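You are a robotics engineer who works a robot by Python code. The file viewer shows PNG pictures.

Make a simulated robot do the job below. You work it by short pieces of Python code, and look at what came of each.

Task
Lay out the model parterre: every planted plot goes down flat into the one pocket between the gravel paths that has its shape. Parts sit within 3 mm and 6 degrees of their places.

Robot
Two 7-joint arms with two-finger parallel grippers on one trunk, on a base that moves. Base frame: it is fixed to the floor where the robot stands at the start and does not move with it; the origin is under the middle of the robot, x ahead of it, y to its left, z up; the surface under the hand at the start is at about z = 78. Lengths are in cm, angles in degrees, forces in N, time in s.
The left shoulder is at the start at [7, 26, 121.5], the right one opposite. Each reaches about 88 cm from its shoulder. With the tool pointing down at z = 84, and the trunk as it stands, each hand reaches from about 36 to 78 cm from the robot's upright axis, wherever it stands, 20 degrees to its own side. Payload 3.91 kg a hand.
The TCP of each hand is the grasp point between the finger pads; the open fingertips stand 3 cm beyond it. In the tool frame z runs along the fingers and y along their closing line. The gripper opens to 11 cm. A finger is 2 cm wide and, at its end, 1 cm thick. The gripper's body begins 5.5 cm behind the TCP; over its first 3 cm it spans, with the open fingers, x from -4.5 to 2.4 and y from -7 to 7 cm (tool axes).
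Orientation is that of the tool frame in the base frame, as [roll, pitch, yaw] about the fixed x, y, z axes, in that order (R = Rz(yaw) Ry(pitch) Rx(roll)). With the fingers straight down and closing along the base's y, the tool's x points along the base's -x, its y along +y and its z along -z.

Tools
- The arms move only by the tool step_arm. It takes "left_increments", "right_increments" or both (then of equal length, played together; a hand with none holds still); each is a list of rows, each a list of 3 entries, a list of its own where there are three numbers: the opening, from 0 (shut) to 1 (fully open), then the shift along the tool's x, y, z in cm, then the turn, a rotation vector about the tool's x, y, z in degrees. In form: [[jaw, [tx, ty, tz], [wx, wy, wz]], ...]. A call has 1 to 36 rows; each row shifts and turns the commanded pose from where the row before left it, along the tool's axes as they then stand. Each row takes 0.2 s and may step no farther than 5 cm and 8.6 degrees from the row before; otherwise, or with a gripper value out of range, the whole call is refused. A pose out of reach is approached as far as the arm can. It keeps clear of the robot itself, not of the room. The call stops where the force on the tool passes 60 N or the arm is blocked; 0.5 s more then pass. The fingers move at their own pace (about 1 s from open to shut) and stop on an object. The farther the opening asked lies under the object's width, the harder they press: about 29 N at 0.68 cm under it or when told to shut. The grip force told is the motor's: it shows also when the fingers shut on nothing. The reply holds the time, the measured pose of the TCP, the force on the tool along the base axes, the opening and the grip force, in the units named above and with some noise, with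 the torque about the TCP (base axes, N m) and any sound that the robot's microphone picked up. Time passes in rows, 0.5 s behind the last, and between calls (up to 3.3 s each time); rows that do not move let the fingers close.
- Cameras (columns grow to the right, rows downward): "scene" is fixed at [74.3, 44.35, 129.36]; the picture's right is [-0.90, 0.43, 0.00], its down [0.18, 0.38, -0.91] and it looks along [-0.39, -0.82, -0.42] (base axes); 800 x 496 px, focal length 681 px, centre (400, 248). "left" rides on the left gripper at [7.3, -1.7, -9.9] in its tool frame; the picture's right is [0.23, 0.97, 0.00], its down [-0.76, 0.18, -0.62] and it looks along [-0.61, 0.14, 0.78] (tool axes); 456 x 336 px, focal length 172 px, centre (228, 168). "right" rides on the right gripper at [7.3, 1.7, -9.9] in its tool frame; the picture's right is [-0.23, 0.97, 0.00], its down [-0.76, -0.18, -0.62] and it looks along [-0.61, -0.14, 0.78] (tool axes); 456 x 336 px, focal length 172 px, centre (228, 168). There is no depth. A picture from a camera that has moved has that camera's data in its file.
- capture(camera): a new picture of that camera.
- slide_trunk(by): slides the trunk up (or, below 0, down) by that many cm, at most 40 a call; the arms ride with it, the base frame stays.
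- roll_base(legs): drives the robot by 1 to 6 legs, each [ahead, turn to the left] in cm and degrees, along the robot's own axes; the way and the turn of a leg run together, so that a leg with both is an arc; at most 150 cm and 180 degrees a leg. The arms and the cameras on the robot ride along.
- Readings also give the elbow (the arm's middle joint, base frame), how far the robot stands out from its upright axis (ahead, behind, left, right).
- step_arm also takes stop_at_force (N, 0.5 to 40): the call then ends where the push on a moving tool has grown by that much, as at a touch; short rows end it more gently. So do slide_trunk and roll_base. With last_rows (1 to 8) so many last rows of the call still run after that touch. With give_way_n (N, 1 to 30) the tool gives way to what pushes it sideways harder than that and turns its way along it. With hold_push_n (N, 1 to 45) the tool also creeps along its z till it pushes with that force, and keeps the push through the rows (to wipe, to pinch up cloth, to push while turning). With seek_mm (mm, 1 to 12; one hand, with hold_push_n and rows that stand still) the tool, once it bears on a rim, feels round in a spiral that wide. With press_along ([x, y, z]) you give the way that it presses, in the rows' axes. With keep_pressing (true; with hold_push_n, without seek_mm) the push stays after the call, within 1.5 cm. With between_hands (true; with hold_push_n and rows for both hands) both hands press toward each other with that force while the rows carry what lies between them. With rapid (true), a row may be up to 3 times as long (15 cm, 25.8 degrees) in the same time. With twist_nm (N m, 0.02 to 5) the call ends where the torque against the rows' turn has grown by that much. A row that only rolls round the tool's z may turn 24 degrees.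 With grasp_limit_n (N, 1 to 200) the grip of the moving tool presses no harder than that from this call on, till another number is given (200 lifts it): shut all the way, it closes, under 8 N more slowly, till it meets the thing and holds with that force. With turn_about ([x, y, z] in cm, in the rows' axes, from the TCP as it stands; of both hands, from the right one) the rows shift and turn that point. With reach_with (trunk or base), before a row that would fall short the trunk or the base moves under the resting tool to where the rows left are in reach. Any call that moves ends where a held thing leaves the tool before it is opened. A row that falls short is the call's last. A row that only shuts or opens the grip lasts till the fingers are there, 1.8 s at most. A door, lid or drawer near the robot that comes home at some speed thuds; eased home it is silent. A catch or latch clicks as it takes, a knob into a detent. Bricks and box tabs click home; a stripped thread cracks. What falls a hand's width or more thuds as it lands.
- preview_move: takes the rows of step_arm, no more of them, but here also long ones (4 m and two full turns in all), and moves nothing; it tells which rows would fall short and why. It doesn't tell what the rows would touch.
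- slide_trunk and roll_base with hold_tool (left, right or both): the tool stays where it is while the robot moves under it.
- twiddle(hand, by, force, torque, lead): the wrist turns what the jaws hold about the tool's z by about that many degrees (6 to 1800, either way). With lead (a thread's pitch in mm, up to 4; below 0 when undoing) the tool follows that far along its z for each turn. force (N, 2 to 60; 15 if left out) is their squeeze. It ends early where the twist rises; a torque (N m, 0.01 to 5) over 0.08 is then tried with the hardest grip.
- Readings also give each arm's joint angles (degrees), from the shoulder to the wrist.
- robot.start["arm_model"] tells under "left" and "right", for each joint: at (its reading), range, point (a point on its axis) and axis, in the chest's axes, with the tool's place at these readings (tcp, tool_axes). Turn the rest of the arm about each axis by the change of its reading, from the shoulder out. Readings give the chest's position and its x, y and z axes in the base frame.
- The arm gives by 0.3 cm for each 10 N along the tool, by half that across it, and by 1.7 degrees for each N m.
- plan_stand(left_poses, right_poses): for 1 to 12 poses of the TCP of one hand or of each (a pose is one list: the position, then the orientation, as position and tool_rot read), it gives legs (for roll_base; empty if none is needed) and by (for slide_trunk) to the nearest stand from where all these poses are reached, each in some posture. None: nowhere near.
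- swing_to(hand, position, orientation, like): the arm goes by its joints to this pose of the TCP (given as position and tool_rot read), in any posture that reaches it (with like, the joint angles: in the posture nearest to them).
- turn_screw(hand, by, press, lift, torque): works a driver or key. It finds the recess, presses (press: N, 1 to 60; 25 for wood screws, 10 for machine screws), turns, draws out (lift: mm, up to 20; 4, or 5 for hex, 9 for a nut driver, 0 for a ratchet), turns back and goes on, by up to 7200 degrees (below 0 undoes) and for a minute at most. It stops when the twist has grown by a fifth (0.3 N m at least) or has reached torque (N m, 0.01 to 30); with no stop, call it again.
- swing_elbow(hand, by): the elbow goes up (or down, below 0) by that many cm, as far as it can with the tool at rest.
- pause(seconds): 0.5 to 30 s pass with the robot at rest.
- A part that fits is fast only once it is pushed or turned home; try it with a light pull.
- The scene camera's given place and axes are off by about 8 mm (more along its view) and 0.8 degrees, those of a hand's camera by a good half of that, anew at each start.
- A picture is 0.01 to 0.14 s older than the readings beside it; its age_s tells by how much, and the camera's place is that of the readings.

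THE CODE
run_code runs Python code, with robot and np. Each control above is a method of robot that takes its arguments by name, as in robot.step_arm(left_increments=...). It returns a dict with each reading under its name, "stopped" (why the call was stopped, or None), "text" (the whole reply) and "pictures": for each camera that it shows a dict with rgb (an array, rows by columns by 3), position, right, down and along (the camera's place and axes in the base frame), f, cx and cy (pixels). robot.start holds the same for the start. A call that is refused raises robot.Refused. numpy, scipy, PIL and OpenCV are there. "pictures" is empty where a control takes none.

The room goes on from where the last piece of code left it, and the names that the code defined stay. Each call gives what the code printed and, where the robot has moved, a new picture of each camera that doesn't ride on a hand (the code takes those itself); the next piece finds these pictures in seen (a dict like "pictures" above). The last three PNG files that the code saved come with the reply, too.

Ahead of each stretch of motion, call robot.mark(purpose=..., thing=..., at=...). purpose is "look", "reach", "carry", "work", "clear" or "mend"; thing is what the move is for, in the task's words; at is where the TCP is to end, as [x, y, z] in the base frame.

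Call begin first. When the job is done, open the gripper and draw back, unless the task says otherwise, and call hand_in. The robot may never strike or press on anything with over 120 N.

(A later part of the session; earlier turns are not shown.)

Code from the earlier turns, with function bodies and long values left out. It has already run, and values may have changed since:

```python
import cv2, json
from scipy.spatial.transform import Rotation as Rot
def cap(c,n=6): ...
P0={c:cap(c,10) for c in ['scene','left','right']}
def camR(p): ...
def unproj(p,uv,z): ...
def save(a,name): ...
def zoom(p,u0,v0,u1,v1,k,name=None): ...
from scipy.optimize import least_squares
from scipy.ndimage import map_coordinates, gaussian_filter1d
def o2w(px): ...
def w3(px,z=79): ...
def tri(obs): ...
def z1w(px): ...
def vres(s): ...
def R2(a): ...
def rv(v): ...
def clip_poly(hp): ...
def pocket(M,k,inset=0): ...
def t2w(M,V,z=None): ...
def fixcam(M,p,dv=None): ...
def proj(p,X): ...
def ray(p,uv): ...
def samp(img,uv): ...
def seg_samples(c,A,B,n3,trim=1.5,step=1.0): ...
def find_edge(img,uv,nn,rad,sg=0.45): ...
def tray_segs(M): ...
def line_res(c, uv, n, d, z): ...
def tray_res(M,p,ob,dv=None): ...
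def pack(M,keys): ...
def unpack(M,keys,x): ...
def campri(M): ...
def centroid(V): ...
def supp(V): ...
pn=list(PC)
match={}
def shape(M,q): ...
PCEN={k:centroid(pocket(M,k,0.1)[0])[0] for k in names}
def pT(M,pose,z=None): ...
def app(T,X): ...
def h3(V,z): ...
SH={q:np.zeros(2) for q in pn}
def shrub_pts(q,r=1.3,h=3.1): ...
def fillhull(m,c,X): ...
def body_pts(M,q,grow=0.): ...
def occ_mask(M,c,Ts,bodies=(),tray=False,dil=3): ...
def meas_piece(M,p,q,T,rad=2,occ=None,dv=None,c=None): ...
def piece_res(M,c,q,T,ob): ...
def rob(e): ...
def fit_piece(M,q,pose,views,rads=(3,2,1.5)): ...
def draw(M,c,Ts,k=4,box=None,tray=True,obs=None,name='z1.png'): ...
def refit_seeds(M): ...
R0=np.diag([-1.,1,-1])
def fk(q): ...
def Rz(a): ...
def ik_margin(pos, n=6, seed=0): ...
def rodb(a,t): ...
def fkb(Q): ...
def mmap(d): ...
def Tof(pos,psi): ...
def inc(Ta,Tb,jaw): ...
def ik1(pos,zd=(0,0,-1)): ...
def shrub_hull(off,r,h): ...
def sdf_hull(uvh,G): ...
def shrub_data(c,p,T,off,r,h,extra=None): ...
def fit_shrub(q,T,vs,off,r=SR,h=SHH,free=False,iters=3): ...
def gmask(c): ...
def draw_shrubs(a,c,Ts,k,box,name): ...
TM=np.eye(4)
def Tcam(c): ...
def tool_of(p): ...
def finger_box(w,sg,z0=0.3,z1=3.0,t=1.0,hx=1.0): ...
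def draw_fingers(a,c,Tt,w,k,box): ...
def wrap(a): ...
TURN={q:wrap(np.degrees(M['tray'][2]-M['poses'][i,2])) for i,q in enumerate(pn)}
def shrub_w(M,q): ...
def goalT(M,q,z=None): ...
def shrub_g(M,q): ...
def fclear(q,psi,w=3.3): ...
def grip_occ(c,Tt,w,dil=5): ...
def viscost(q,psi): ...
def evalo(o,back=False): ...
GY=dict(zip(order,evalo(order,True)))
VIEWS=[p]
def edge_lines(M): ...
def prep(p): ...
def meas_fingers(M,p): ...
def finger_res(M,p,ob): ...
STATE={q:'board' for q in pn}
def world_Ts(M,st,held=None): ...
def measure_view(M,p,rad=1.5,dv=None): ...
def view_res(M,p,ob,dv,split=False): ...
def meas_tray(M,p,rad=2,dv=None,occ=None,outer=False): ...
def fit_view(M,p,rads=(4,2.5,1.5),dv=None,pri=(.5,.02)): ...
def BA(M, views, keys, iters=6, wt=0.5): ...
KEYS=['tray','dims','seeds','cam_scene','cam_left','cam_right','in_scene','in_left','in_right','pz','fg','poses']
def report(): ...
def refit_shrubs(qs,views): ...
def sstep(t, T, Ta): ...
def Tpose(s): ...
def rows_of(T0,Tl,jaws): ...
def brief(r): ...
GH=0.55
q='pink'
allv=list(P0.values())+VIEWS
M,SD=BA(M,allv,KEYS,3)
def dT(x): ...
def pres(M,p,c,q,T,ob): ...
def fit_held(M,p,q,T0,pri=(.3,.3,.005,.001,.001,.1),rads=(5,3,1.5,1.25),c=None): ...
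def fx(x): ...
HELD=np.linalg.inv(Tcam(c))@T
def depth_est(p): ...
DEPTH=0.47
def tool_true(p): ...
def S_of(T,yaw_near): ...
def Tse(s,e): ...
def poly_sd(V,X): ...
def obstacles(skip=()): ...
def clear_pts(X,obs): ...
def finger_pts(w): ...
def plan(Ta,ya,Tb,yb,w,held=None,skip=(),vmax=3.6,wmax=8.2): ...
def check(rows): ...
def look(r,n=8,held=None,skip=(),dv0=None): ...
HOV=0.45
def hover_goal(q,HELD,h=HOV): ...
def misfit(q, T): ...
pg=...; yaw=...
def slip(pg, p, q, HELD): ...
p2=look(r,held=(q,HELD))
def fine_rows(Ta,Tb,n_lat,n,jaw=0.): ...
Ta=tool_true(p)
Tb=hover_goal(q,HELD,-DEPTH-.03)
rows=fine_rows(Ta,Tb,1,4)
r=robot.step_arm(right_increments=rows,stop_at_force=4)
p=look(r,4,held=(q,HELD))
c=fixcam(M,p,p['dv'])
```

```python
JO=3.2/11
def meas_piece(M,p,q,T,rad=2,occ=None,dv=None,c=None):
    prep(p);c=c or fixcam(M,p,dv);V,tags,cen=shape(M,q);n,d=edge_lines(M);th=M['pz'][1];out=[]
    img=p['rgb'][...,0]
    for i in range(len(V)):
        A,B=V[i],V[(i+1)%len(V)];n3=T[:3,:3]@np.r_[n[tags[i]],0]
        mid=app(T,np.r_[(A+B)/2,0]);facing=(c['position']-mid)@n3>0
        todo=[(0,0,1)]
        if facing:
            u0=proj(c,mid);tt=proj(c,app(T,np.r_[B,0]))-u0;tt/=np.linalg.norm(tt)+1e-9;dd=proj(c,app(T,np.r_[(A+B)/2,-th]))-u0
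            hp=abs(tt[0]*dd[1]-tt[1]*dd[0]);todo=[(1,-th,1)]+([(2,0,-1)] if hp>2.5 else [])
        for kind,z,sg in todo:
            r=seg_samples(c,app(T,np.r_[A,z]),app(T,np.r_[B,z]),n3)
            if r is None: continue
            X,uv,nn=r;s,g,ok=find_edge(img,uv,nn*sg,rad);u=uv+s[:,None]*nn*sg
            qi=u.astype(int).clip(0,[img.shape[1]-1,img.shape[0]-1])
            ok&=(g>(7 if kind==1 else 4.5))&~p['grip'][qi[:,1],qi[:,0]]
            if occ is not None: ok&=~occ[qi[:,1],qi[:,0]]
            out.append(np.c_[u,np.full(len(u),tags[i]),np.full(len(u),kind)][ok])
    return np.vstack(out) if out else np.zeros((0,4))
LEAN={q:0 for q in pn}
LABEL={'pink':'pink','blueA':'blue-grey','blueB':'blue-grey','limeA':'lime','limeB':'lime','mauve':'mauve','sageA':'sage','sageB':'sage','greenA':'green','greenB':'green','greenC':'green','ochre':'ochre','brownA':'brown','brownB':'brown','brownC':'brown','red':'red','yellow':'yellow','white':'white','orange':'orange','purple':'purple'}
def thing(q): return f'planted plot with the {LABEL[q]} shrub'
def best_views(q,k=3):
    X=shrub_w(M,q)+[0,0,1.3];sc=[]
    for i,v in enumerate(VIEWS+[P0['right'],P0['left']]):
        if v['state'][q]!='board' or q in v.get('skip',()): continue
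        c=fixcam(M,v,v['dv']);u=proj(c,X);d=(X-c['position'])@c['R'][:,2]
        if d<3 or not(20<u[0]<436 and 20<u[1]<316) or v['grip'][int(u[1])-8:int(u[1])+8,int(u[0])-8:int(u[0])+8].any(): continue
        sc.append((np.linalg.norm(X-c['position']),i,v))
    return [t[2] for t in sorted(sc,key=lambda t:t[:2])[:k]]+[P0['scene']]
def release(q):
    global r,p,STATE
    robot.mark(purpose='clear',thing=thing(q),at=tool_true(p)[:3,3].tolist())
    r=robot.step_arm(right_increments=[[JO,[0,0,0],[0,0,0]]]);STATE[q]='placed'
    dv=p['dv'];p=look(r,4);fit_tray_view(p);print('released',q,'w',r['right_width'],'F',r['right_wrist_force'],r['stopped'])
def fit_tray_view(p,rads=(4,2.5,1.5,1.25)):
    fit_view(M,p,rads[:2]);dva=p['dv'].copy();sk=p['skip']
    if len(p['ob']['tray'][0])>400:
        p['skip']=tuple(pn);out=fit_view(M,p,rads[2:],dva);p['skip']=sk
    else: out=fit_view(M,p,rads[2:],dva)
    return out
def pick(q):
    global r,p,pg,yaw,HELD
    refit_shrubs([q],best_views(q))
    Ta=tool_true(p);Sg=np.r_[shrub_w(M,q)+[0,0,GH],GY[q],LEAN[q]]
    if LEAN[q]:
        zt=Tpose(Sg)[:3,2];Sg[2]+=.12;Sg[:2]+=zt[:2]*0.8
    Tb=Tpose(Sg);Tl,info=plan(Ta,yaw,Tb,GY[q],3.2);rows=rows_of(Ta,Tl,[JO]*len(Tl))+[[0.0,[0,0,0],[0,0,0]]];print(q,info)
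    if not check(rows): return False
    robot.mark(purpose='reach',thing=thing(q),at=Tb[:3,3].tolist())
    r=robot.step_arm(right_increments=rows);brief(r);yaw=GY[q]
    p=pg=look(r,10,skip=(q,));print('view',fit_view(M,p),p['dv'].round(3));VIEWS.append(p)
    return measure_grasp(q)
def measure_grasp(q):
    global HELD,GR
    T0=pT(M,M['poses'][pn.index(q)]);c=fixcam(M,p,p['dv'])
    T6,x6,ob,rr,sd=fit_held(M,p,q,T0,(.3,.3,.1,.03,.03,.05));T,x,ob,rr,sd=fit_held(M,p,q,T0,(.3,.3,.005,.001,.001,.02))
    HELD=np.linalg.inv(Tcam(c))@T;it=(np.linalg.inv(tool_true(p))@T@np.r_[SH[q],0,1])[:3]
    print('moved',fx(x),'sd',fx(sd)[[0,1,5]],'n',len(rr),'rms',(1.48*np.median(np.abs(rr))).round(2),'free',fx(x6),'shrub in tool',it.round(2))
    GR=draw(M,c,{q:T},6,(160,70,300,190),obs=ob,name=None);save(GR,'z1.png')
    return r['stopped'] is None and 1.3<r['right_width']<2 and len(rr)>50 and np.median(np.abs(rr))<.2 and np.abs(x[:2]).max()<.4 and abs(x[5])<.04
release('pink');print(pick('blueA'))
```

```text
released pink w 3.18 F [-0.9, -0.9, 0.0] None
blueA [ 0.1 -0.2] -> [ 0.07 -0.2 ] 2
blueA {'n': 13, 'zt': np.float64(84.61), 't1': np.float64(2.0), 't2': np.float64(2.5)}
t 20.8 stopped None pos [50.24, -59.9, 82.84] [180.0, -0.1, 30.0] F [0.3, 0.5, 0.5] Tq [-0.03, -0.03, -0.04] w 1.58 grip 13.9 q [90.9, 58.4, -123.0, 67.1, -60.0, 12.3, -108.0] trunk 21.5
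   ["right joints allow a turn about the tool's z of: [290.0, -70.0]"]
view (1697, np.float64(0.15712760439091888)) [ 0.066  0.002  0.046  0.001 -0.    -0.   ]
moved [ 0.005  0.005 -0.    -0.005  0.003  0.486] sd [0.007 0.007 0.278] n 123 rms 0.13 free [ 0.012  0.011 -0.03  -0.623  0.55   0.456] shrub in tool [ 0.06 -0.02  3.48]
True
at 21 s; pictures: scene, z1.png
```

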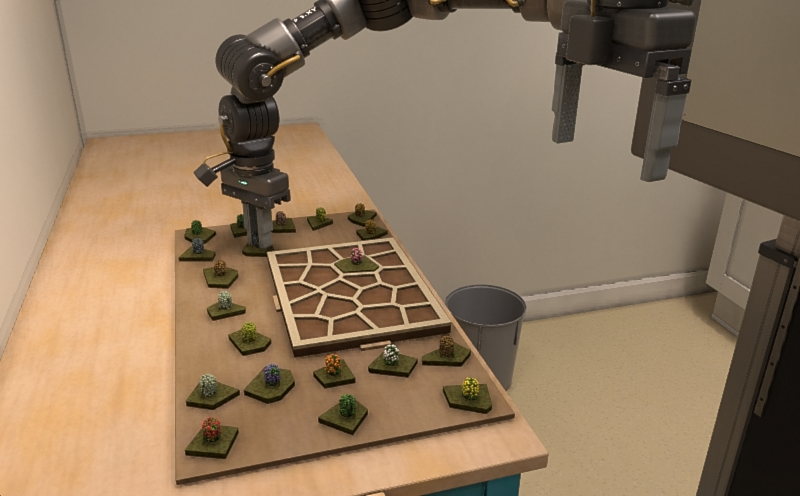

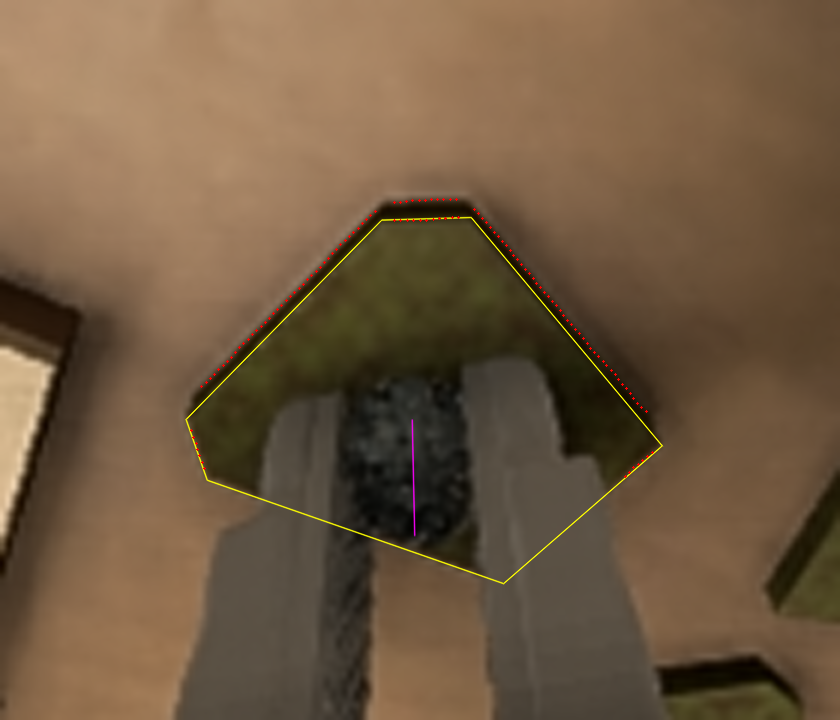

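```python
def plan(Ta,ya,Tb,yb,w,held=None,skip=(),vmax=3.6,wmax=8.2,t2min=1.5):
    sa,ea=S_of(Ta,ya);sb,eb=S_of(Tb,yb);obs=obstacles(skip);X=finger_pts(w)
    if held is not None:
        V=shape(M,held[0])[0];E=np.vstack([V[i]+(V[(i+1)%len(V)]-V[i])*np.linspace(0,1,8,endpoint=False)[:,None] for i in range(len(V))]+[V*.6,V*.3]);X=np.vstack([X,app(held[1],h3(E,-M['pz'][1]))])
    dist=np.linalg.norm(sb[:2]-sa[:2]);dy=np.hypot(sb[3]-sa[3],sb[4]-sa[4]);Tacc=3.0
    Tl=max(dist/vmax,dy/wmax,Tacc)+Tacc
    def states(t,zt,Tu,Td,t1,t2,T):
        u=sstep(t-t1,Tl,Tacc);S_=sa+(sb-sa)*u[:,None]
        S_[:,2]=sa[2]+(zt-sa[2])*sstep(t,Tu,Tu/2)+(sb[2]-zt)*sstep(t-(T-Td),Td,Td/2);return S_,u
    def clr(S_):
        Rm=(Rot.from_euler('z',S_[:,3:4],degrees=True).as_matrix()@R0)@Rot.from_euler('y',S_[:,4:5],degrees=True).as_matrix()
        P_=np.einsum('nij,kj->nki',Rm,X-[0,0,3])+S_[:,None,:3];return clear_pts(P_.reshape(-1,3),obs).reshape(len(S_),-1).min(1)
    S_=sa+(sb-sa)*np.linspace(0,1,60)[:,None];zt=max(sa[2],sb[2])+1.2
    while True:
        S_[:,2]=zt;cc=clr(S_);far=np.minimum(np.linalg.norm(S_[:,:2]-sa[:2],axis=1),np.linalg.norm(S_[:,:2]-sb[:2],axis=1))
        if (cc>np.minimum(.5+far*.5,1.0)).all() or zt>90: break
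        zt+=.2
    Tu=2.2*np.sqrt(zt-sa[2]);Td=max(2.6*np.sqrt(zt-sb[2]),t2min+2);best=None
    for t1 in np.arange(1.0,Tu+.6,.5):
        for t2 in np.arange(t2min,Td+1.1,.5):
            T=t1+Tl+t2
            if T<Tu+Td-1 or (best and T>=best[0]): continue
            S_,u=states(np.arange(0,T,.25),zt,Tu,Td,t1,t2,T);mv=np.minimum(np.minimum(u,1-u)*(dist+dy*.05),1)
            if (clr(S_)>=np.minimum(.9,mv*2.5)-.02)[mv>.02].all(): best=(T,t1,t2)
    if best is None: best=(Tu+Tl+Td,Tu,Td)
    T,t1,t2=best;n=int(np.ceil(T));S_,u=states(np.arange(1,n+1)*T/n,zt,Tu,Td,t1,t2,T)
    return [Tse(s,ea+(eb-ea)*v) for s,v in zip(S_,u)],dict(n=n,zt=round(float(zt),2),t1=float(t1),t2=float(t2))
def held_now(q,upd=True):
    global HELD
    c=fixcam(M,p,p['dv']);s=slip(pg,p,q,HELD);H=HELD
    if s[1]>.75 and (np.abs(s[0][:2]).max()>.025 or abs(s[0][2])>.45): H=HELD@dT(np.r_[s[0][:2],0,0,0,np.radians(s[0][2])]);print('  slip used')
    m=misfit(q,Tcam(c)@H);print('  misfit',m,'slip',s);return H,m,s
def carry(q):
    global r,p,yaw,HN
    Ta=tool_true(p);Tb=hover_goal(q,HELD,HOV);STATE[q]='held'
    Tl,info=plan(Ta,yaw,Tb,yaw+TURN[q],1.7,(q,TM@dT(M['cam_right'])@HELD),t2min=2.5);rows=rows_of(Ta,Tl,[0]*len(Tl));print('carry',info)
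    if not check(rows): return False
    robot.mark(purpose='carry',thing=thing(q),at=(Tb[:3,3]-[0,0,HOV+DEPTH]).tolist())
    r=robot.step_arm(right_increments=rows);brief(r);yaw+=TURN[q]
    p=look(r,6,held=(q,HELD));v=fit_tray_view(p);print('  view',v,p['dv'].round(3));VIEWS.append(p)
    HN,m,s=held_now(q);LOG.append((q,'hover',m,r['right_joint angles']))
    return r['stopped'] is None and v[1]<.25 and s[1]>.6 and np.abs(m[0][:2]).max()<.5
def insert(q,nl=1.5,n=5):
    global r,p,HN
    Ta=tool_true(p);Tb=hover_goal(q,HN,-DEPTH-.05);rows=fine_rows(Ta,Tb,nl,n)
    r=robot.step_arm(right_increments=rows,stop_at_force=4);brief(r)
    p=look(r,6,held=(q,HN));v=fit_tray_view(p);HN,m,s=held_now(q);LOG.append((q,'in',m,r['right_joint angles']))
    save(np.hstack([GR,draw(M,fixcam(M,p,p['dv']),{q:Tcam(fixcam(M,p,p['dv']))@HN},6,(160,70,300,190),tray=False,name=None)]),'z1.png')
    return m[0][2]<-.37 and np.abs(m[0][3:5]).max()<1.5
LOG=[];HOV=0.35
def rebundle(views,it=3):
    global M,SD,allv
    allv=list(P0.values())+views
    for v in allv: v['ob']=measure_view(M,v)
    M,SD=BA(M,allv,KEYS,it)
rebundle(VIEWS);report();print(measure_grasp('blueA'))
print(carry('blueA'))
```

```text
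tray [ 42.0577 -39.415   -0.1605  80.5667] [0.0577 0.058  0.0025 0.1287]
dims [ 9.4828 12.8756  1.1168  0.619 ] [0.0261 0.0355 0.0044 0.0032]
cam_scene [-0.6157 -0.1793  1.1403 -0.0106  0.0054 -0.0076] [0.2595 0.1224 0.3234 0.0004 0.0022 0.0011]
cam_left [ 0.3316  0.0061 -0.7158 -0.0006 -0.0033  0.0052] [0.1642 0.1588 0.1752 0.0021 0.0024 0.0025]
cam_right [-0.1836 -0.1216  0.0188 -0.0036  0.0057  0.0028] [0.0328 0.0725 0.0995 0.0009 0.0017 0.002 ]
in_scene [-0.0003  0.     -0.1291] [0.0016 0.0005 0.0143]
in_left [-0.0002 -0.0003 -0.1081] [0.0018 0.0005 0.0167]
in_right [-0.0003  0.     -0.0982] [0.0009 0.0003 0.0147]
pz [79.454   0.728   0.0398] [0.13   0.0057 0.0021]
fg [0.0165 0.0083 0.032 ] [0.0254 0.0768 0.0419]
scene 3549 0.13 [ 0. -0. -0.] [ 0.  0. -0.]
left 1682 0.129 [-0.02  0.03  0.02] [ 0.   -0.   -0.03]
right 2800 0.137 [-0.04 -0.01 -0.01] [-0.04  0.04 -0.03]
right 1825 0.111 [ 0.01  0.1  -0.06] [-0.01 -0.05  0.04]
right 1928 0.104 [-0.04 -0.    0.01] [-0.09 -0.04 -0.05]
right 2952 0.096 [ 0.01 -0.14  0.03] [0.03 0.08 0.07]
right 1698 0.124 [0.07 0.03 0.02] [ 0.02 -0.03 -0.  ]
moved [-0.001 -0.017 -0.    -0.004  0.004  0.461] sd [0.007 0.007 0.265] n 123 rms 0.1 free [-0.    -0.016 -0.002 -0.575  0.637  0.475] shrub in tool [ 0.08 -0.03  3.5 ]
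True
carry {'n': 27, 'zt': 83.34, 't1': 1.0, 't2': 2.5}
t 26.5 stopped None pos [41.43, -29.31, 85.22] [179.8, -0.1, -135.6] F [-1.2, 0.0, -0.4] Tq [0.0, 0.01, -0.03] w 1.58 grip 13.9 q [90.4, 44.3, -113.9, 121.4, -69.3, -11.6, 120.5] trunk 21.5
   ["right joints allow a turn about the tool's z of: [50.0, -290.0]"]
  view (2353, np.float64(0.11949540767934387)) [ 0.161 -0.131  0.003  0.001 -0.002 -0.001]
  misfit (array([ 0.006, -0.046,  0.377,  0.059,  0.048,  0.182]), -0.011) slip (array([ 0.004, -0.019, -0.422]), 0.83, 869)
True
at 27 s; pictures: scene, z1.png
```

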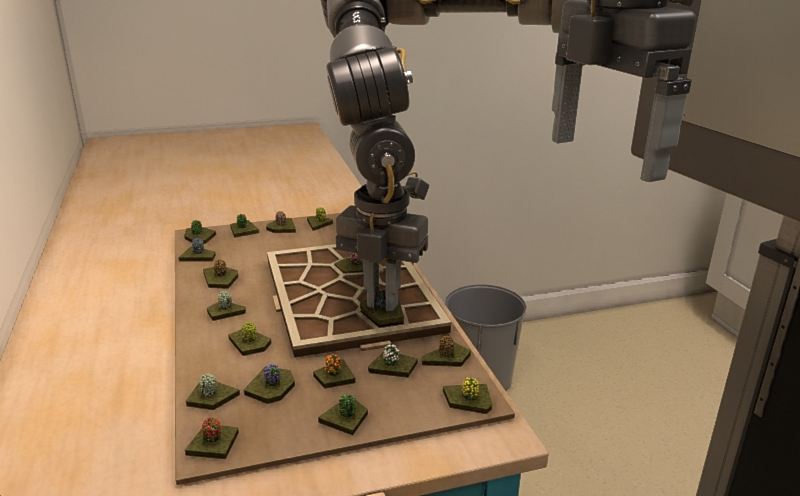

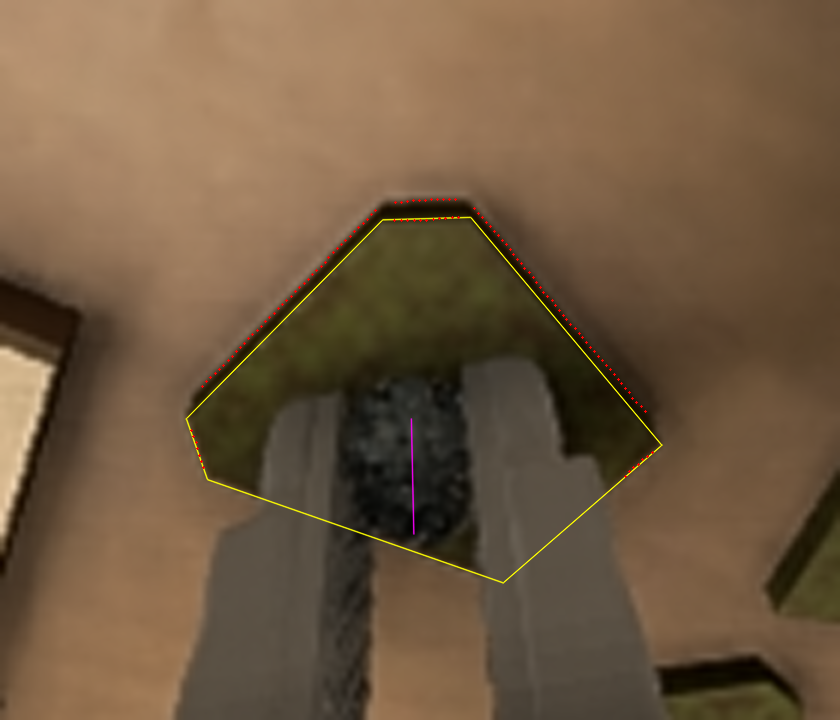

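```python
print(insert('blueA'))
```

```text
t 27.8 stopped None pos [41.4, -29.35, 84.27] [179.8, 0.0, -136.0] F [0.1, 0.2, 0.7] Tq [0.04, 0.0, 0.02] w 1.58 grip 13.4 q [89.1, 44.1, -114.1, 120.6, -68.7, -12.6, 120.2] trunk 21.5
   ["right joints allow a turn about the tool's z of: [50.0, -290.0]"]
  misfit (array([-0.019, -0.016, -0.475,  0.071, -0.007, -0.267]), 0.011) slip (array([ 0.004, -0.02 , -0.284]), 0.81, 869)
True
at 28 s; pictures: scene, z1.png
```

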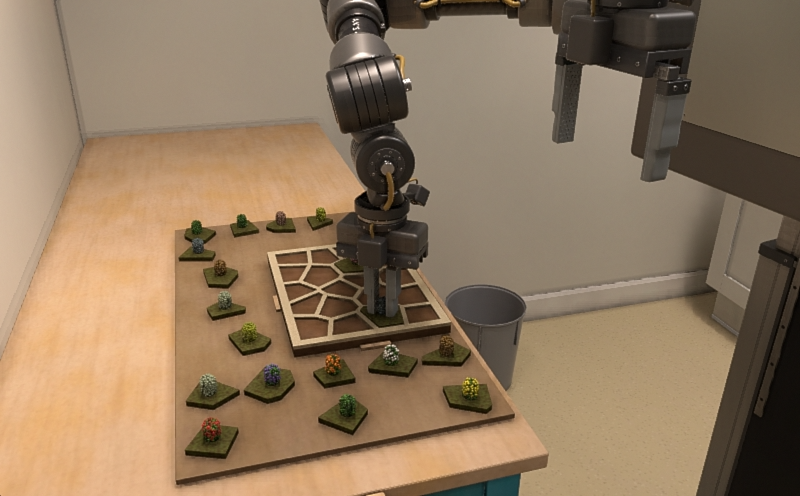

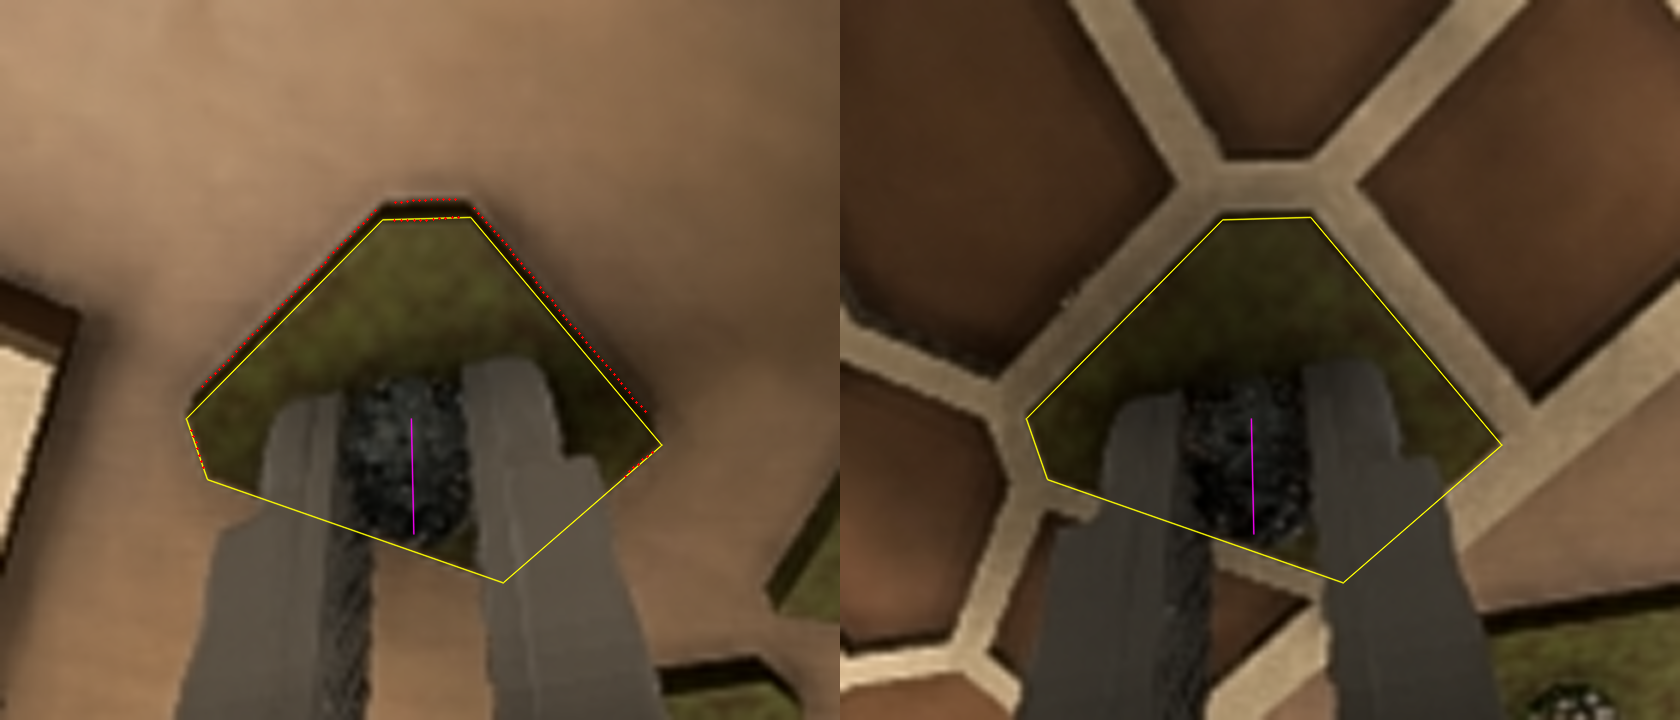

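```python
def cycle(prev,q):
    if prev: release(prev)
    if not pick(q): print('PICK CHECK FAILED',q);return False
    if not carry(q): print('CARRY CHECK FAILED',q);return False
    ok=insert(q);print(q,'seated' if ok else 'NOT SEATED');return ok
cycle('blueA','limeB')
```

```text
released blueA w 3.18 F [0.6, 1.3, -0.4] None
limeB [-0.02  0.23] -> [0.12 0.46] 1
limeB {'n': 13, 'zt': 84.49, 't1': 2.5, 't2': 2.5}
t 32.4 stopped None pos [58.94, -32.36, 83.03] [-179.9, 0.0, -130.2] F [-0.4, 0.3, 0.5] Tq [0.0, -0.01, 0.0] w 1.58 grip 14.0 q [89.1, 31.5, -116.7, 74.9, -63.4, 6.0, 85.2] trunk 21.5
   ["right joints allow a turn about the tool's z of: [90.0, -270.0]"]
view (1543, np.float64(0.12761849537064587)) [-0.025 -0.219  0.051 -0.001  0.001  0.001]
moved [-0.143  0.231  0.     0.001 -0.001  0.039] sd [0.006 0.009 0.242] n 149 rms 0.17 free [-0.143  0.23   0.004  0.646 -0.098  0.265] shrub in tool [-0.14  0.2   3.63]
carry {'n': 14, 'zt': 83.47, 't1': 1.0, 't2': 2.5}
t 35.4 stopped None pos [42.97, -49.29, 85.16] [-179.9, 0.0, -154.1] F [0.1, -0.4, 0.2] Tq [-0.01, 0.02, 0.02] w 1.57 grip 13.3 q [93.1, 67.3, -116.0, 103.3, -67.2, -4.1, 99.0] trunk 21.5
   ["right joints allow a turn about the tool's z of: [70.0, -270.0]"]
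  view (1633, np.float64(0.13333329420390916)) [-0.111 -0.15  -0.016 -0.001 -0.    -0.002]
  misfit (array([-0.002,  0.09 ,  0.291, -0.046, -0.175,  0.201]), -0.05) slip (array([-0.003, -0.01 , -0.135]), 0.94, 718)
t 36.8 stopped stopped in row 5 (right hand): the force on the tool changed by as much as was asked; the commanded pose now lies on the row's line, as far along as the tool got pos [42.89, -49.34, 84.74] [-179.9, 0.0, -154.6] F [0.2, 0.0, -0.5] Tq [-0.02, -0.02, 0.02] w 1.57 grip 13.7 q [92.4, 67.2, -115.9, 102.7, -66.6, -4.3, 99.1] trunk 21.4
   ["right joints allow a turn about the tool's z of: [70.0, -270.0]", "stopped in row 5 (right hand): the force on the tool changed by as much as was asked; the commanded pose now lies on the row's line, as far along as the tool got"]
  misfit (array([ 0.046,  0.004, -0.105, -0.004, -0.187, -0.295]), -0.015) slip (array([-0.003, -0.009, -0.213]), 0.94, 718)
limeB NOT SEATED
at 37 s; pictures: scene, z1.png
```

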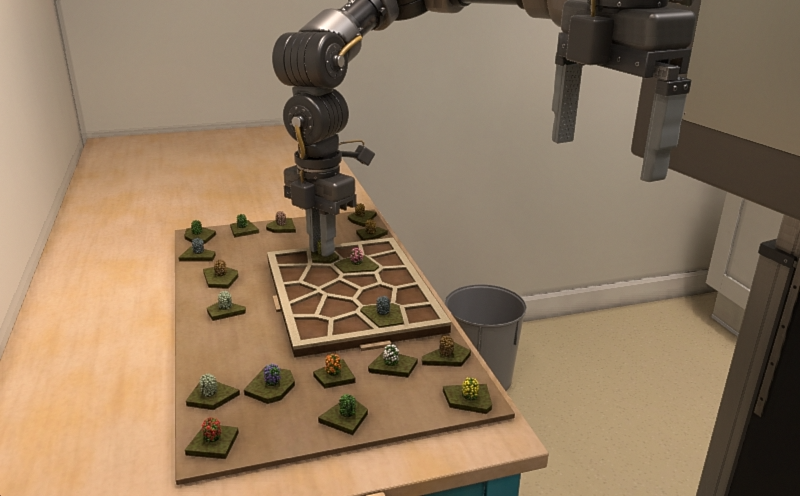

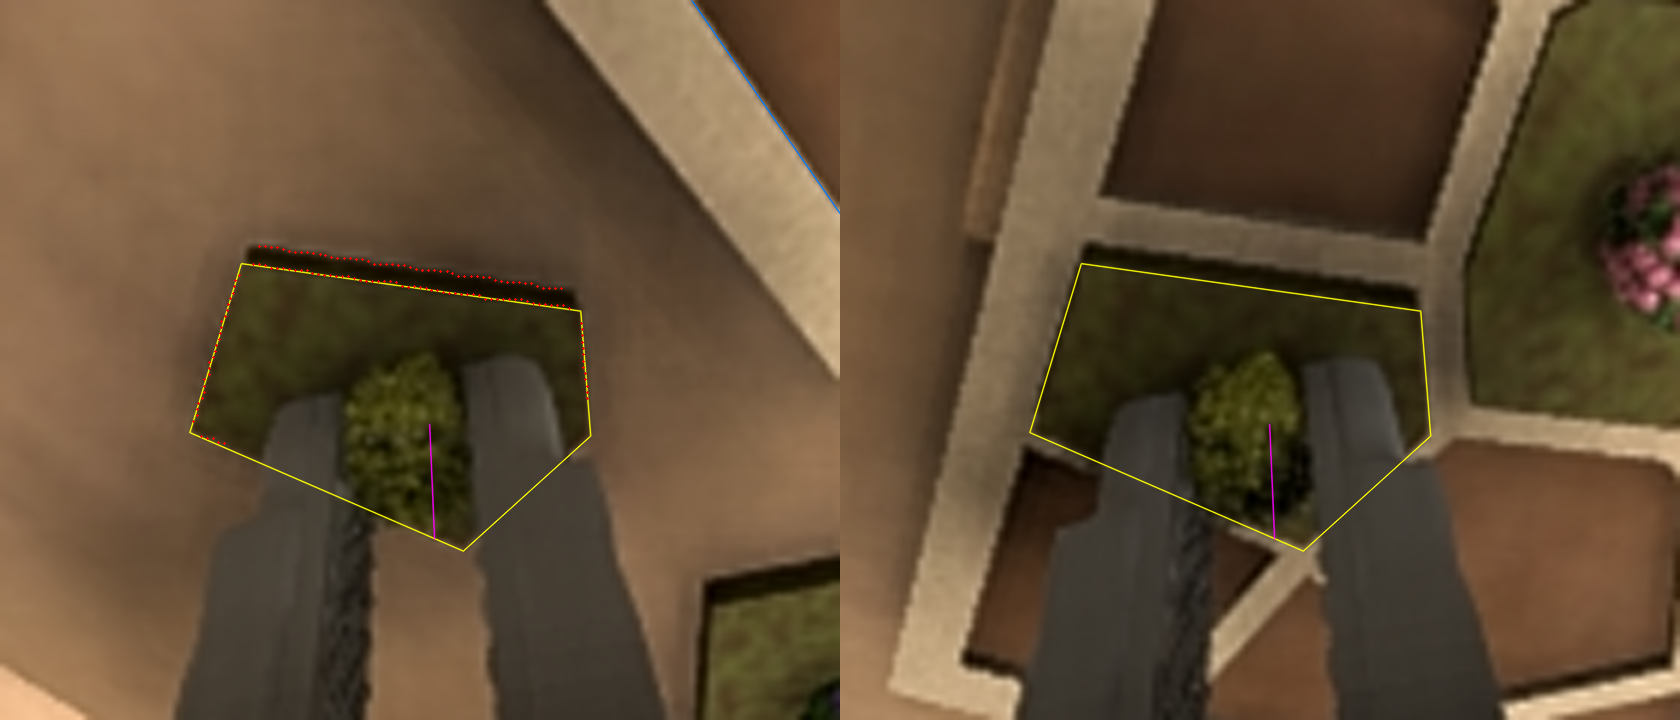

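```python
def insert(q,nl=1.5,n=5,F=6):
    global r,p,HN
    Ta=tool_true(p);Tb=hover_goal(q,HN,-DEPTH-.05);rows=fine_rows(Ta,Tb,nl,n)
    r=robot.step_arm(right_increments=rows,stop_at_force=F);brief(r)
    p=look(r,6,held=(q,HN));v=fit_tray_view(p);HN,m,s=held_now(q);LOG.append((q,'in',m,r['right_joint angles']))
    save(np.hstack([GR,draw(M,fixcam(M,p,p['dv']),{q:Tcam(fixcam(M,p,p['dv']))@HN},6,(160,70,300,190),tray=False,name=None)]),'z1.png')
    return m[0][2]<-.37 and np.abs(m[0][3:5]).max()<1.5
def brief(r):
    print('t',r['time_s'],'stop',(r['stopped'] or '')[:60],'pos',r['right_position'],'F',r['right_wrist_force'],'Tq',r['right_torque'],'w',r['right_width'],'q',r['right_joint angles'],'trunk',r['trunk travel left (down, up)'][1])
    ex=[l for l in r['text'].split('\n') if not l.startswith(('time_s','left_','right_','right joints allow','stopped in','trunk','robot x','stands','chest'))]
    if ex: print('  ',ex)
print(insert('limeB',1,3))
```

```text
t 37.7 stop  pos [42.85, -49.38, 84.42] F [-0.1, -1.9, 2.8] Tq [-0.05, -0.04, 0.01] w 1.57 q [91.9, 66.9, -116.0, 102.1, -66.3, -4.0, 98.3] trunk 21.4
  misfit (array([-0.026,  0.036, -0.432,  0.035,  0.209,  0.197]), -0.007) slip (array([-0.001, -0.009, -0.163]), 0.93, 718)
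True
at 38 s; pictures: scene, z1.png
```

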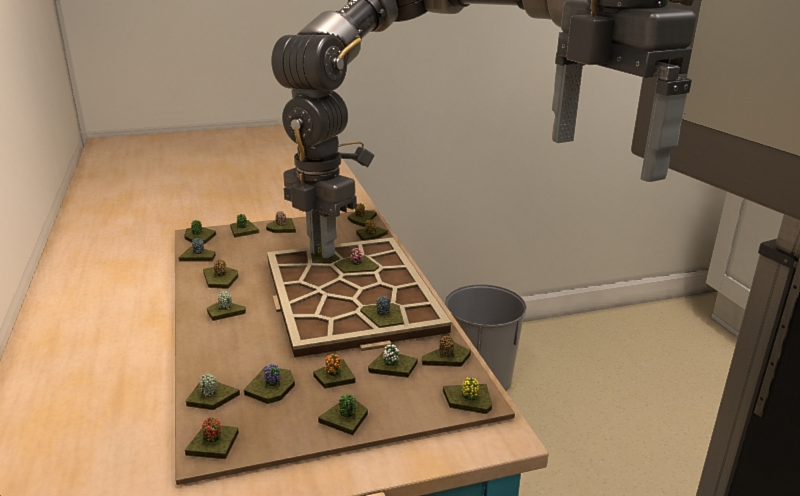

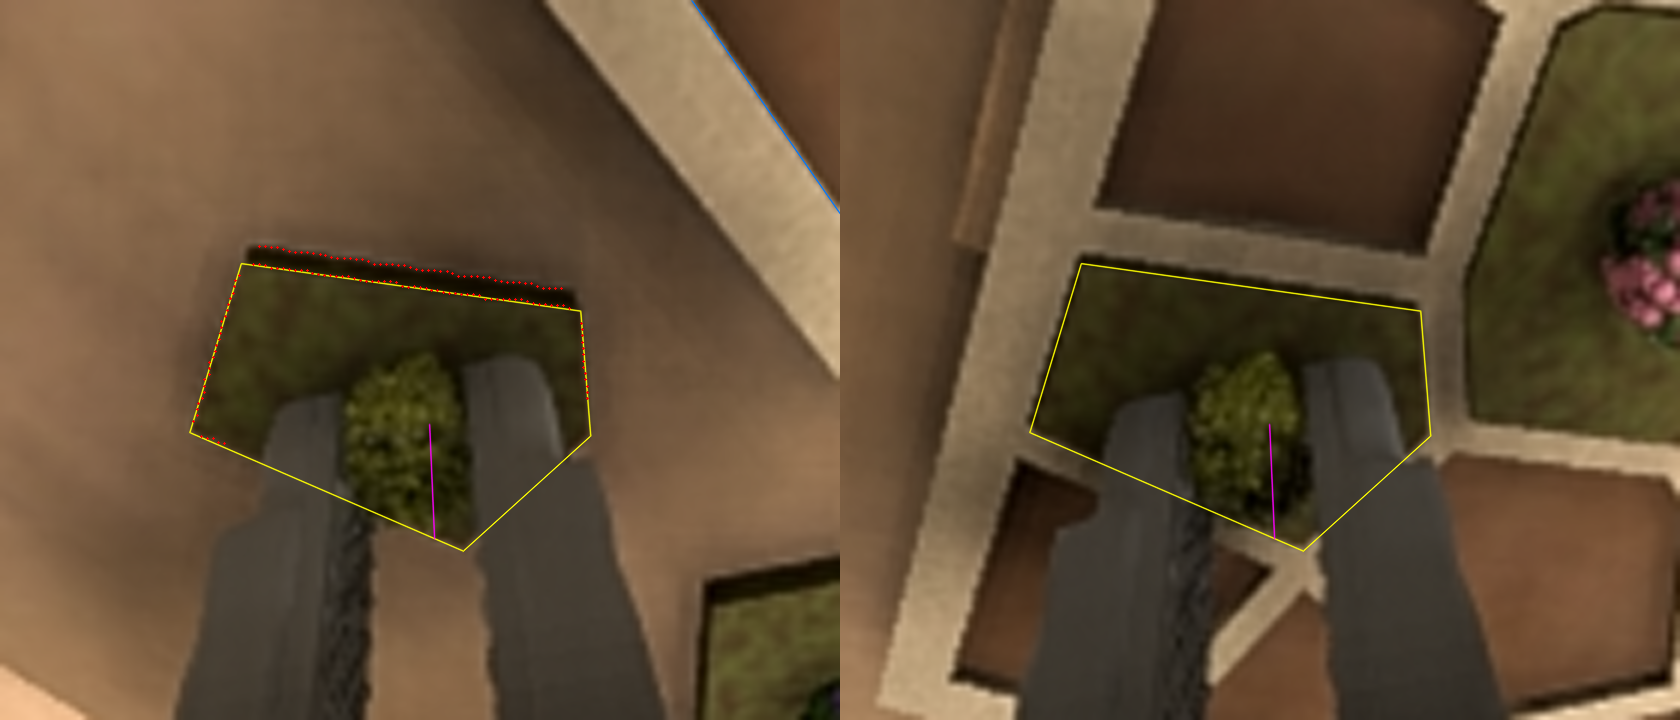

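```python
def fine_rows(Ta,Tb,n_lat,n,jaw=0.):
    sa,ea=S_of(Ta,0);sb,eb=S_of(Tb,sa[3]);t=np.arange(1,n+1);u=sstep(t,n_lat,n_lat/2);v=sstep(t,n,min(1.5,n/2))
    d=sb-sa;L=np.linalg.norm(d[:2]);d[:2]*=max(.7,1-.04/max(L,1e-6));d[3]*=max(.45,1-.25/max(abs(d[3]),1e-6));d[4]*=.5;eb=ea+(eb-ea)*.5
    Tl=[]
    for a,b in zip(u,v):
        s=sa+d*a;s[2]=sa[2]+d[2]*b;Tl.append(Tse(s,ea+(eb-ea)*a))
    return rows_of(Ta,Tl,[jaw]*n)
def refit_shrubs(qs,views):
    for q in qs:
        vs=[(v,fixcam(M,v,v['dv']),v['grip']) for v in views if v['state'][q]=='board']
        x,k=fit_shrub(q,pT(M,M['poses'][pn.index(q)]),vs,SH[q],iters=2);print(q,'shrub',SH[q].round(2),'->',x[:2].round(2),k)
        if k>1: SH[q]=x[:2]
def cycle(prev,q):
    if prev: release(prev)
    if not pick(q): print('PICK CHECK FAILED',q);return False
    if not carry(q): print('CARRY CHECK FAILED',q);return False
    ok=insert(q);print(q,'seated' if ok else 'NOT SEATED');return ok
cycle('limeB','mauve')
```

```text
released limeB w 3.22 F [0.7, 0.5, -0.1] None
mauve shrub [-0.16  0.02] -> [-0.22 -0.11] 3
mauve {'n': 13, 'zt': 84.64, 't1': 2.0, 't2': 2.5}
t 42.5 stop  pos [44.33, -67.12, 82.96] F [0.5, 0.7, 0.8] Tq [0.02, -0.01, -0.01] w 1.59 q [87.7, 67.3, -118.4, 63.5, -62.0, 12.1, 49.6] trunk 21.4
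view (545, np.float64(0.16149821303967313)) [-0.095 -0.21   0.039  0.001 -0.001 -0.   ]
moved [ 0.033 -0.042  0.     0.     0.     0.233] sd [0.007 0.011 0.26 ] n 87 rms 0.08 free [ 0.036 -0.042  0.011  0.163  0.083  0.216] shrub in tool [-0.06  0.06  3.61]
carry {'n': 26, 'zt': 85.86, 't1': 1.0, 't2': 2.5}
t 48.0 stop  pos [46.15, -33.97, 85.37] F [0.0, 0.0, -0.5] Tq [-0.02, 0.01, 0.01] w 1.59 q [98.3, 45.4, -125.3, 110.9, -60.3, -4.7, -44.0] trunk 21.4
  view (1943, np.float64(0.15696935736632475)) [ 0.073 -0.023  0.088  0.     0.001 -0.   ]
  slip used
  misfit (array([ 0.265,  0.148,  0.513,  0.021, -0.124,  0.536]), -0.261) slip (array([ 0.02 , -0.026,  0.834]), 0.91, 814)
t 49.6 stop stopped in row 5 (right hand): the force on the tool changed pos [46.03, -34.05, 84.43] F [-0.6, 0.3, 0.5] Tq [0.02, 0.01, 0.0] w 1.58 q [94.7, 46.5, -121.8, 110.1, -61.9, -6.4, -45.3] trunk 21.2
  slip used
  misfit (array([ 0.029, -0.037, -0.504,  0.092, -0.137,  0.88 ]), -0.047) slip (array([-0.001, -0.029,  1.207]), 0.91, 815)
mauve seated
at 50 s; pictures: scene, z1.png
```

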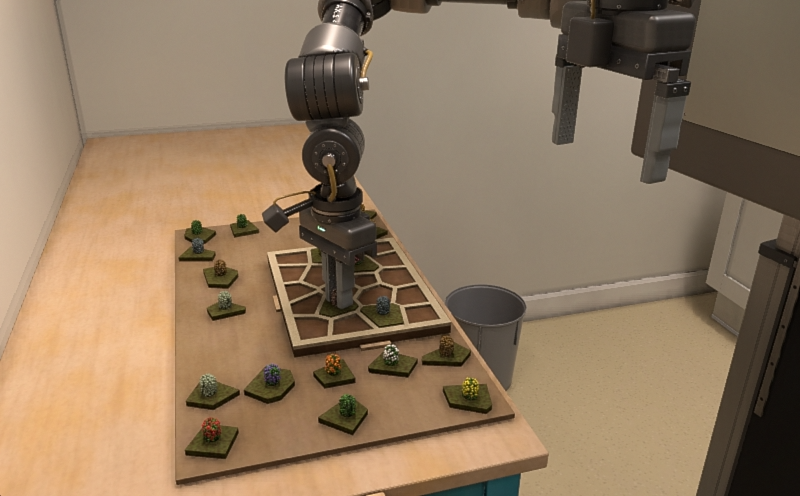

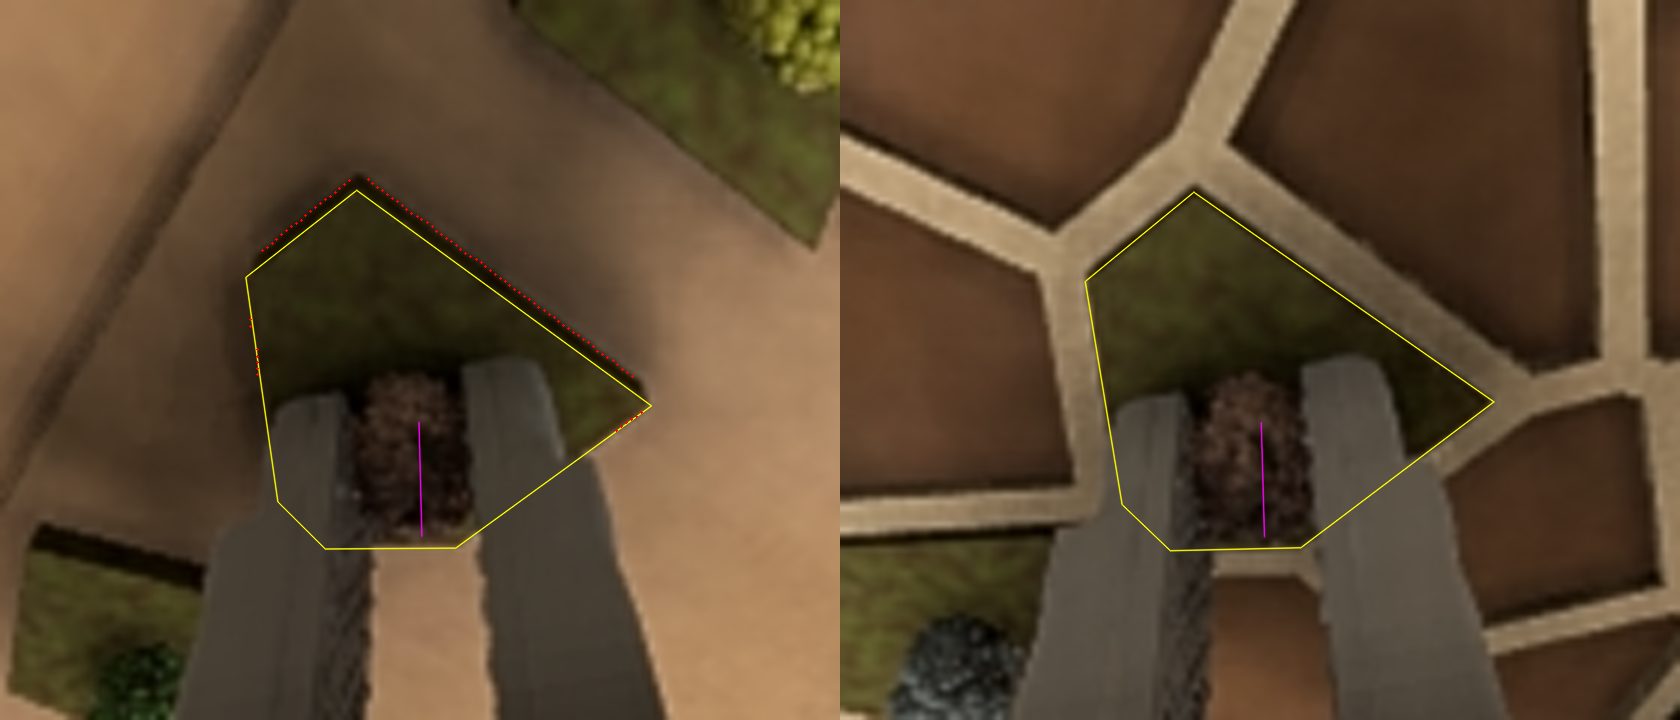

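```python
def held_now(q):
    c=fixcam(M,p,p['dv']);s=slip(pg,p,q,HELD);H=HELD
    if s[1]>.75 and (np.abs(s[0][:2]).max()>.07 or abs(s[0][2])>1.8): H=HELD@dT(np.r_[s[0][:2],0,0,0,np.radians(s[0][2])]);print('  slip used')
    m=misfit(q,Tcam(c)@H);print('  misfit',m,'slip',s);return H,m,s
RC=tool_true(p)[:3,:3].copy()   # running estimate of the commanded orientation
def go(rows,**kw):
    global RC
    r=robot.step_arm(right_increments=rows,**kw)
    for row in rows: RC=RC@rv(np.radians(row[2]))
    return r
def start_pose(upd=.3):
    global RC
    T=tool_true(p);e=Rot.from_matrix(RC.T@T[:3,:3]).as_rotvec()
    RC=RC@rv(e*(upd if np.degrees(np.linalg.norm(e))<1.2 else 1));T[:3,:3]=RC;return T
def pick(q):
    global r,p,pg,yaw,HELD
    refit_shrubs([q],best_views(q))
    Ta=start_pose();Sg=np.r_[shrub_w(M,q)+[0,0,GH],GY[q],LEAN[q]]
    if LEAN[q]:
        zt=Tpose(Sg)[:3,2];Sg[2]+=.12;Sg[:2]+=zt[:2]*0.8
    Tb=Tpose(Sg);Tl,info=plan(Ta,yaw,Tb,GY[q],3.2);rows=rows_of(Ta,Tl,[JO]*len(Tl))+[[0.0,[0,0,0],[0,0,0]]];print(q,info)
    if not check(rows): return False
    robot.mark(purpose='reach',thing=thing(q),at=Tb[:3,3].tolist())
    r=go(rows);brief(r);yaw=GY[q]
    p=pg=look(r,10,skip=(q,));print('  view',fit_view(M,p,pri=(.12,.003)),p['dv'].round(3));VIEWS.append(p)
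    return measure_grasp(q)
def carry(q):
    global r,p,yaw,HN
    Ta=start_pose();Tb=hover_goal(q,HELD,HOV);STATE[q]='held'
    Tl,info=plan(Ta,yaw,Tb,yaw+TURN[q],1.7,(q,TM@dT(M['cam_right'])@HELD),t2min=2.5);rows=rows_of(Ta,Tl,[0]*len(Tl));print('carry',info)
    if not check(rows): STATE[q]='board';return False
    robot.mark(purpose='carry',thing=thing(q),at=(Tb[:3,3]-[0,0,HOV+DEPTH]).tolist())
    r=go(rows);brief(r);yaw+=TURN[q]
    p=look(r,6,held=(q,HELD));v=fit_tray_view(p);print('  view',v,p['dv'].round(3));VIEWS.append(p);start_pose()
    HN,m,s=held_now(q);LOG.append((q,'hover',m,r['right_joint angles']))
    return r['stopped'] is None and v[1]<.25 and s[1]>.6 and np.abs(m[0][:2]).max()<.5
def insert(q,nl=1.5,n=5,F=6):
    global r,p,HN
    Ta=tool_true(p);Tb=hover_goal(q,HN,-DEPTH-.04);rows=fine_rows(Ta,Tb,nl,n)
    r=go(rows,stop_at_force=F);brief(r)
    p=look(r,6,held=(q,HN));v=fit_tray_view(p);HN,m,s=held_now(q);LOG.append((q,'in',m,r['right_joint angles']))
    save(np.hstack([GR,draw(M,fixcam(M,p,p['dv']),{q:Tcam(fixcam(M,p,p['dv']))@HN},6,(160,70,300,190),tray=False,name=None)]),'z1.png')
    return m[0][2]<-.37 and np.abs(m[0][3:5]).max()<1.5
cycle('mauve','sageB')
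```

```text
released mauve w 3.18 F [-0.5, -0.3, -0.7] None
sageB shrub [ 0.14 -0.35] -> [ 0.19 -0.36] 1
sageB {'n': 16, 'zt': 84.58, 't1': 2.0, 't2': 2.5}
t 55.2 stop  pos [65.86, -23.51, 82.86] F [-0.7, 0.4, 0.8] Tq [0.03, 0.07, -0.01] w 1.61 q [88.3, 10.7, -126.0, 48.9, -59.9, 21.7, -125.4] trunk 21.2
  view (842, np.float64(0.20053448022722084)) [ 0.02  -0.     0.069 -0.003  0.002  0.002]
moved [ 0.105  0.083 -0.     0.004  0.002 -0.064] sd [0.011 0.01  0.341] n 97 rms 0.2 free [ 0.102  0.1   -0.03   1.208  0.501 -0.324] shrub in tool [-0.08  0.04  3.46]
carry {'n': 24, 'zt': 84.3, 't1': 1.0, 't2': 2.5}
t 60.3 stop  pos [46.5, -29.52, 85.0] F [0.0, 0.5, -0.4] Tq [-0.03, 0.02, 0.0] w 1.61 q [89.8, 42.0, -111.7, 110.3, -69.3, -7.5, 33.5] trunk 21.2
  view (1541, np.float64(0.12219580212956774)) [ 0.079 -0.131 -0.01   0.003  0.001  0.001]
  misfit (array([ 0.117, -0.217,  0.327,  0.327,  0.109,  0.002]), -0.201) slip (array([ 0.053, -0.016, -0.675]), 0.75, 209)
t 61.5 stop  pos [46.55, -29.23, 84.28] F [-1.1, -0.6, 1.3] Tq [-0.05, 0.02, 0.03] w 1.61 q [88.9, 41.1, -111.9, 109.5, -69.2, -8.0, 33.7] trunk 21.2
  misfit (array([ 0.029,  0.028, -0.39 , -0.152,  0.273,  0.029]), 0.011) slip (array([ 0.057, -0.014, -0.616]), 0.74, 209)
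sageB seated
at 62 s; pictures: scene, z1.png
```

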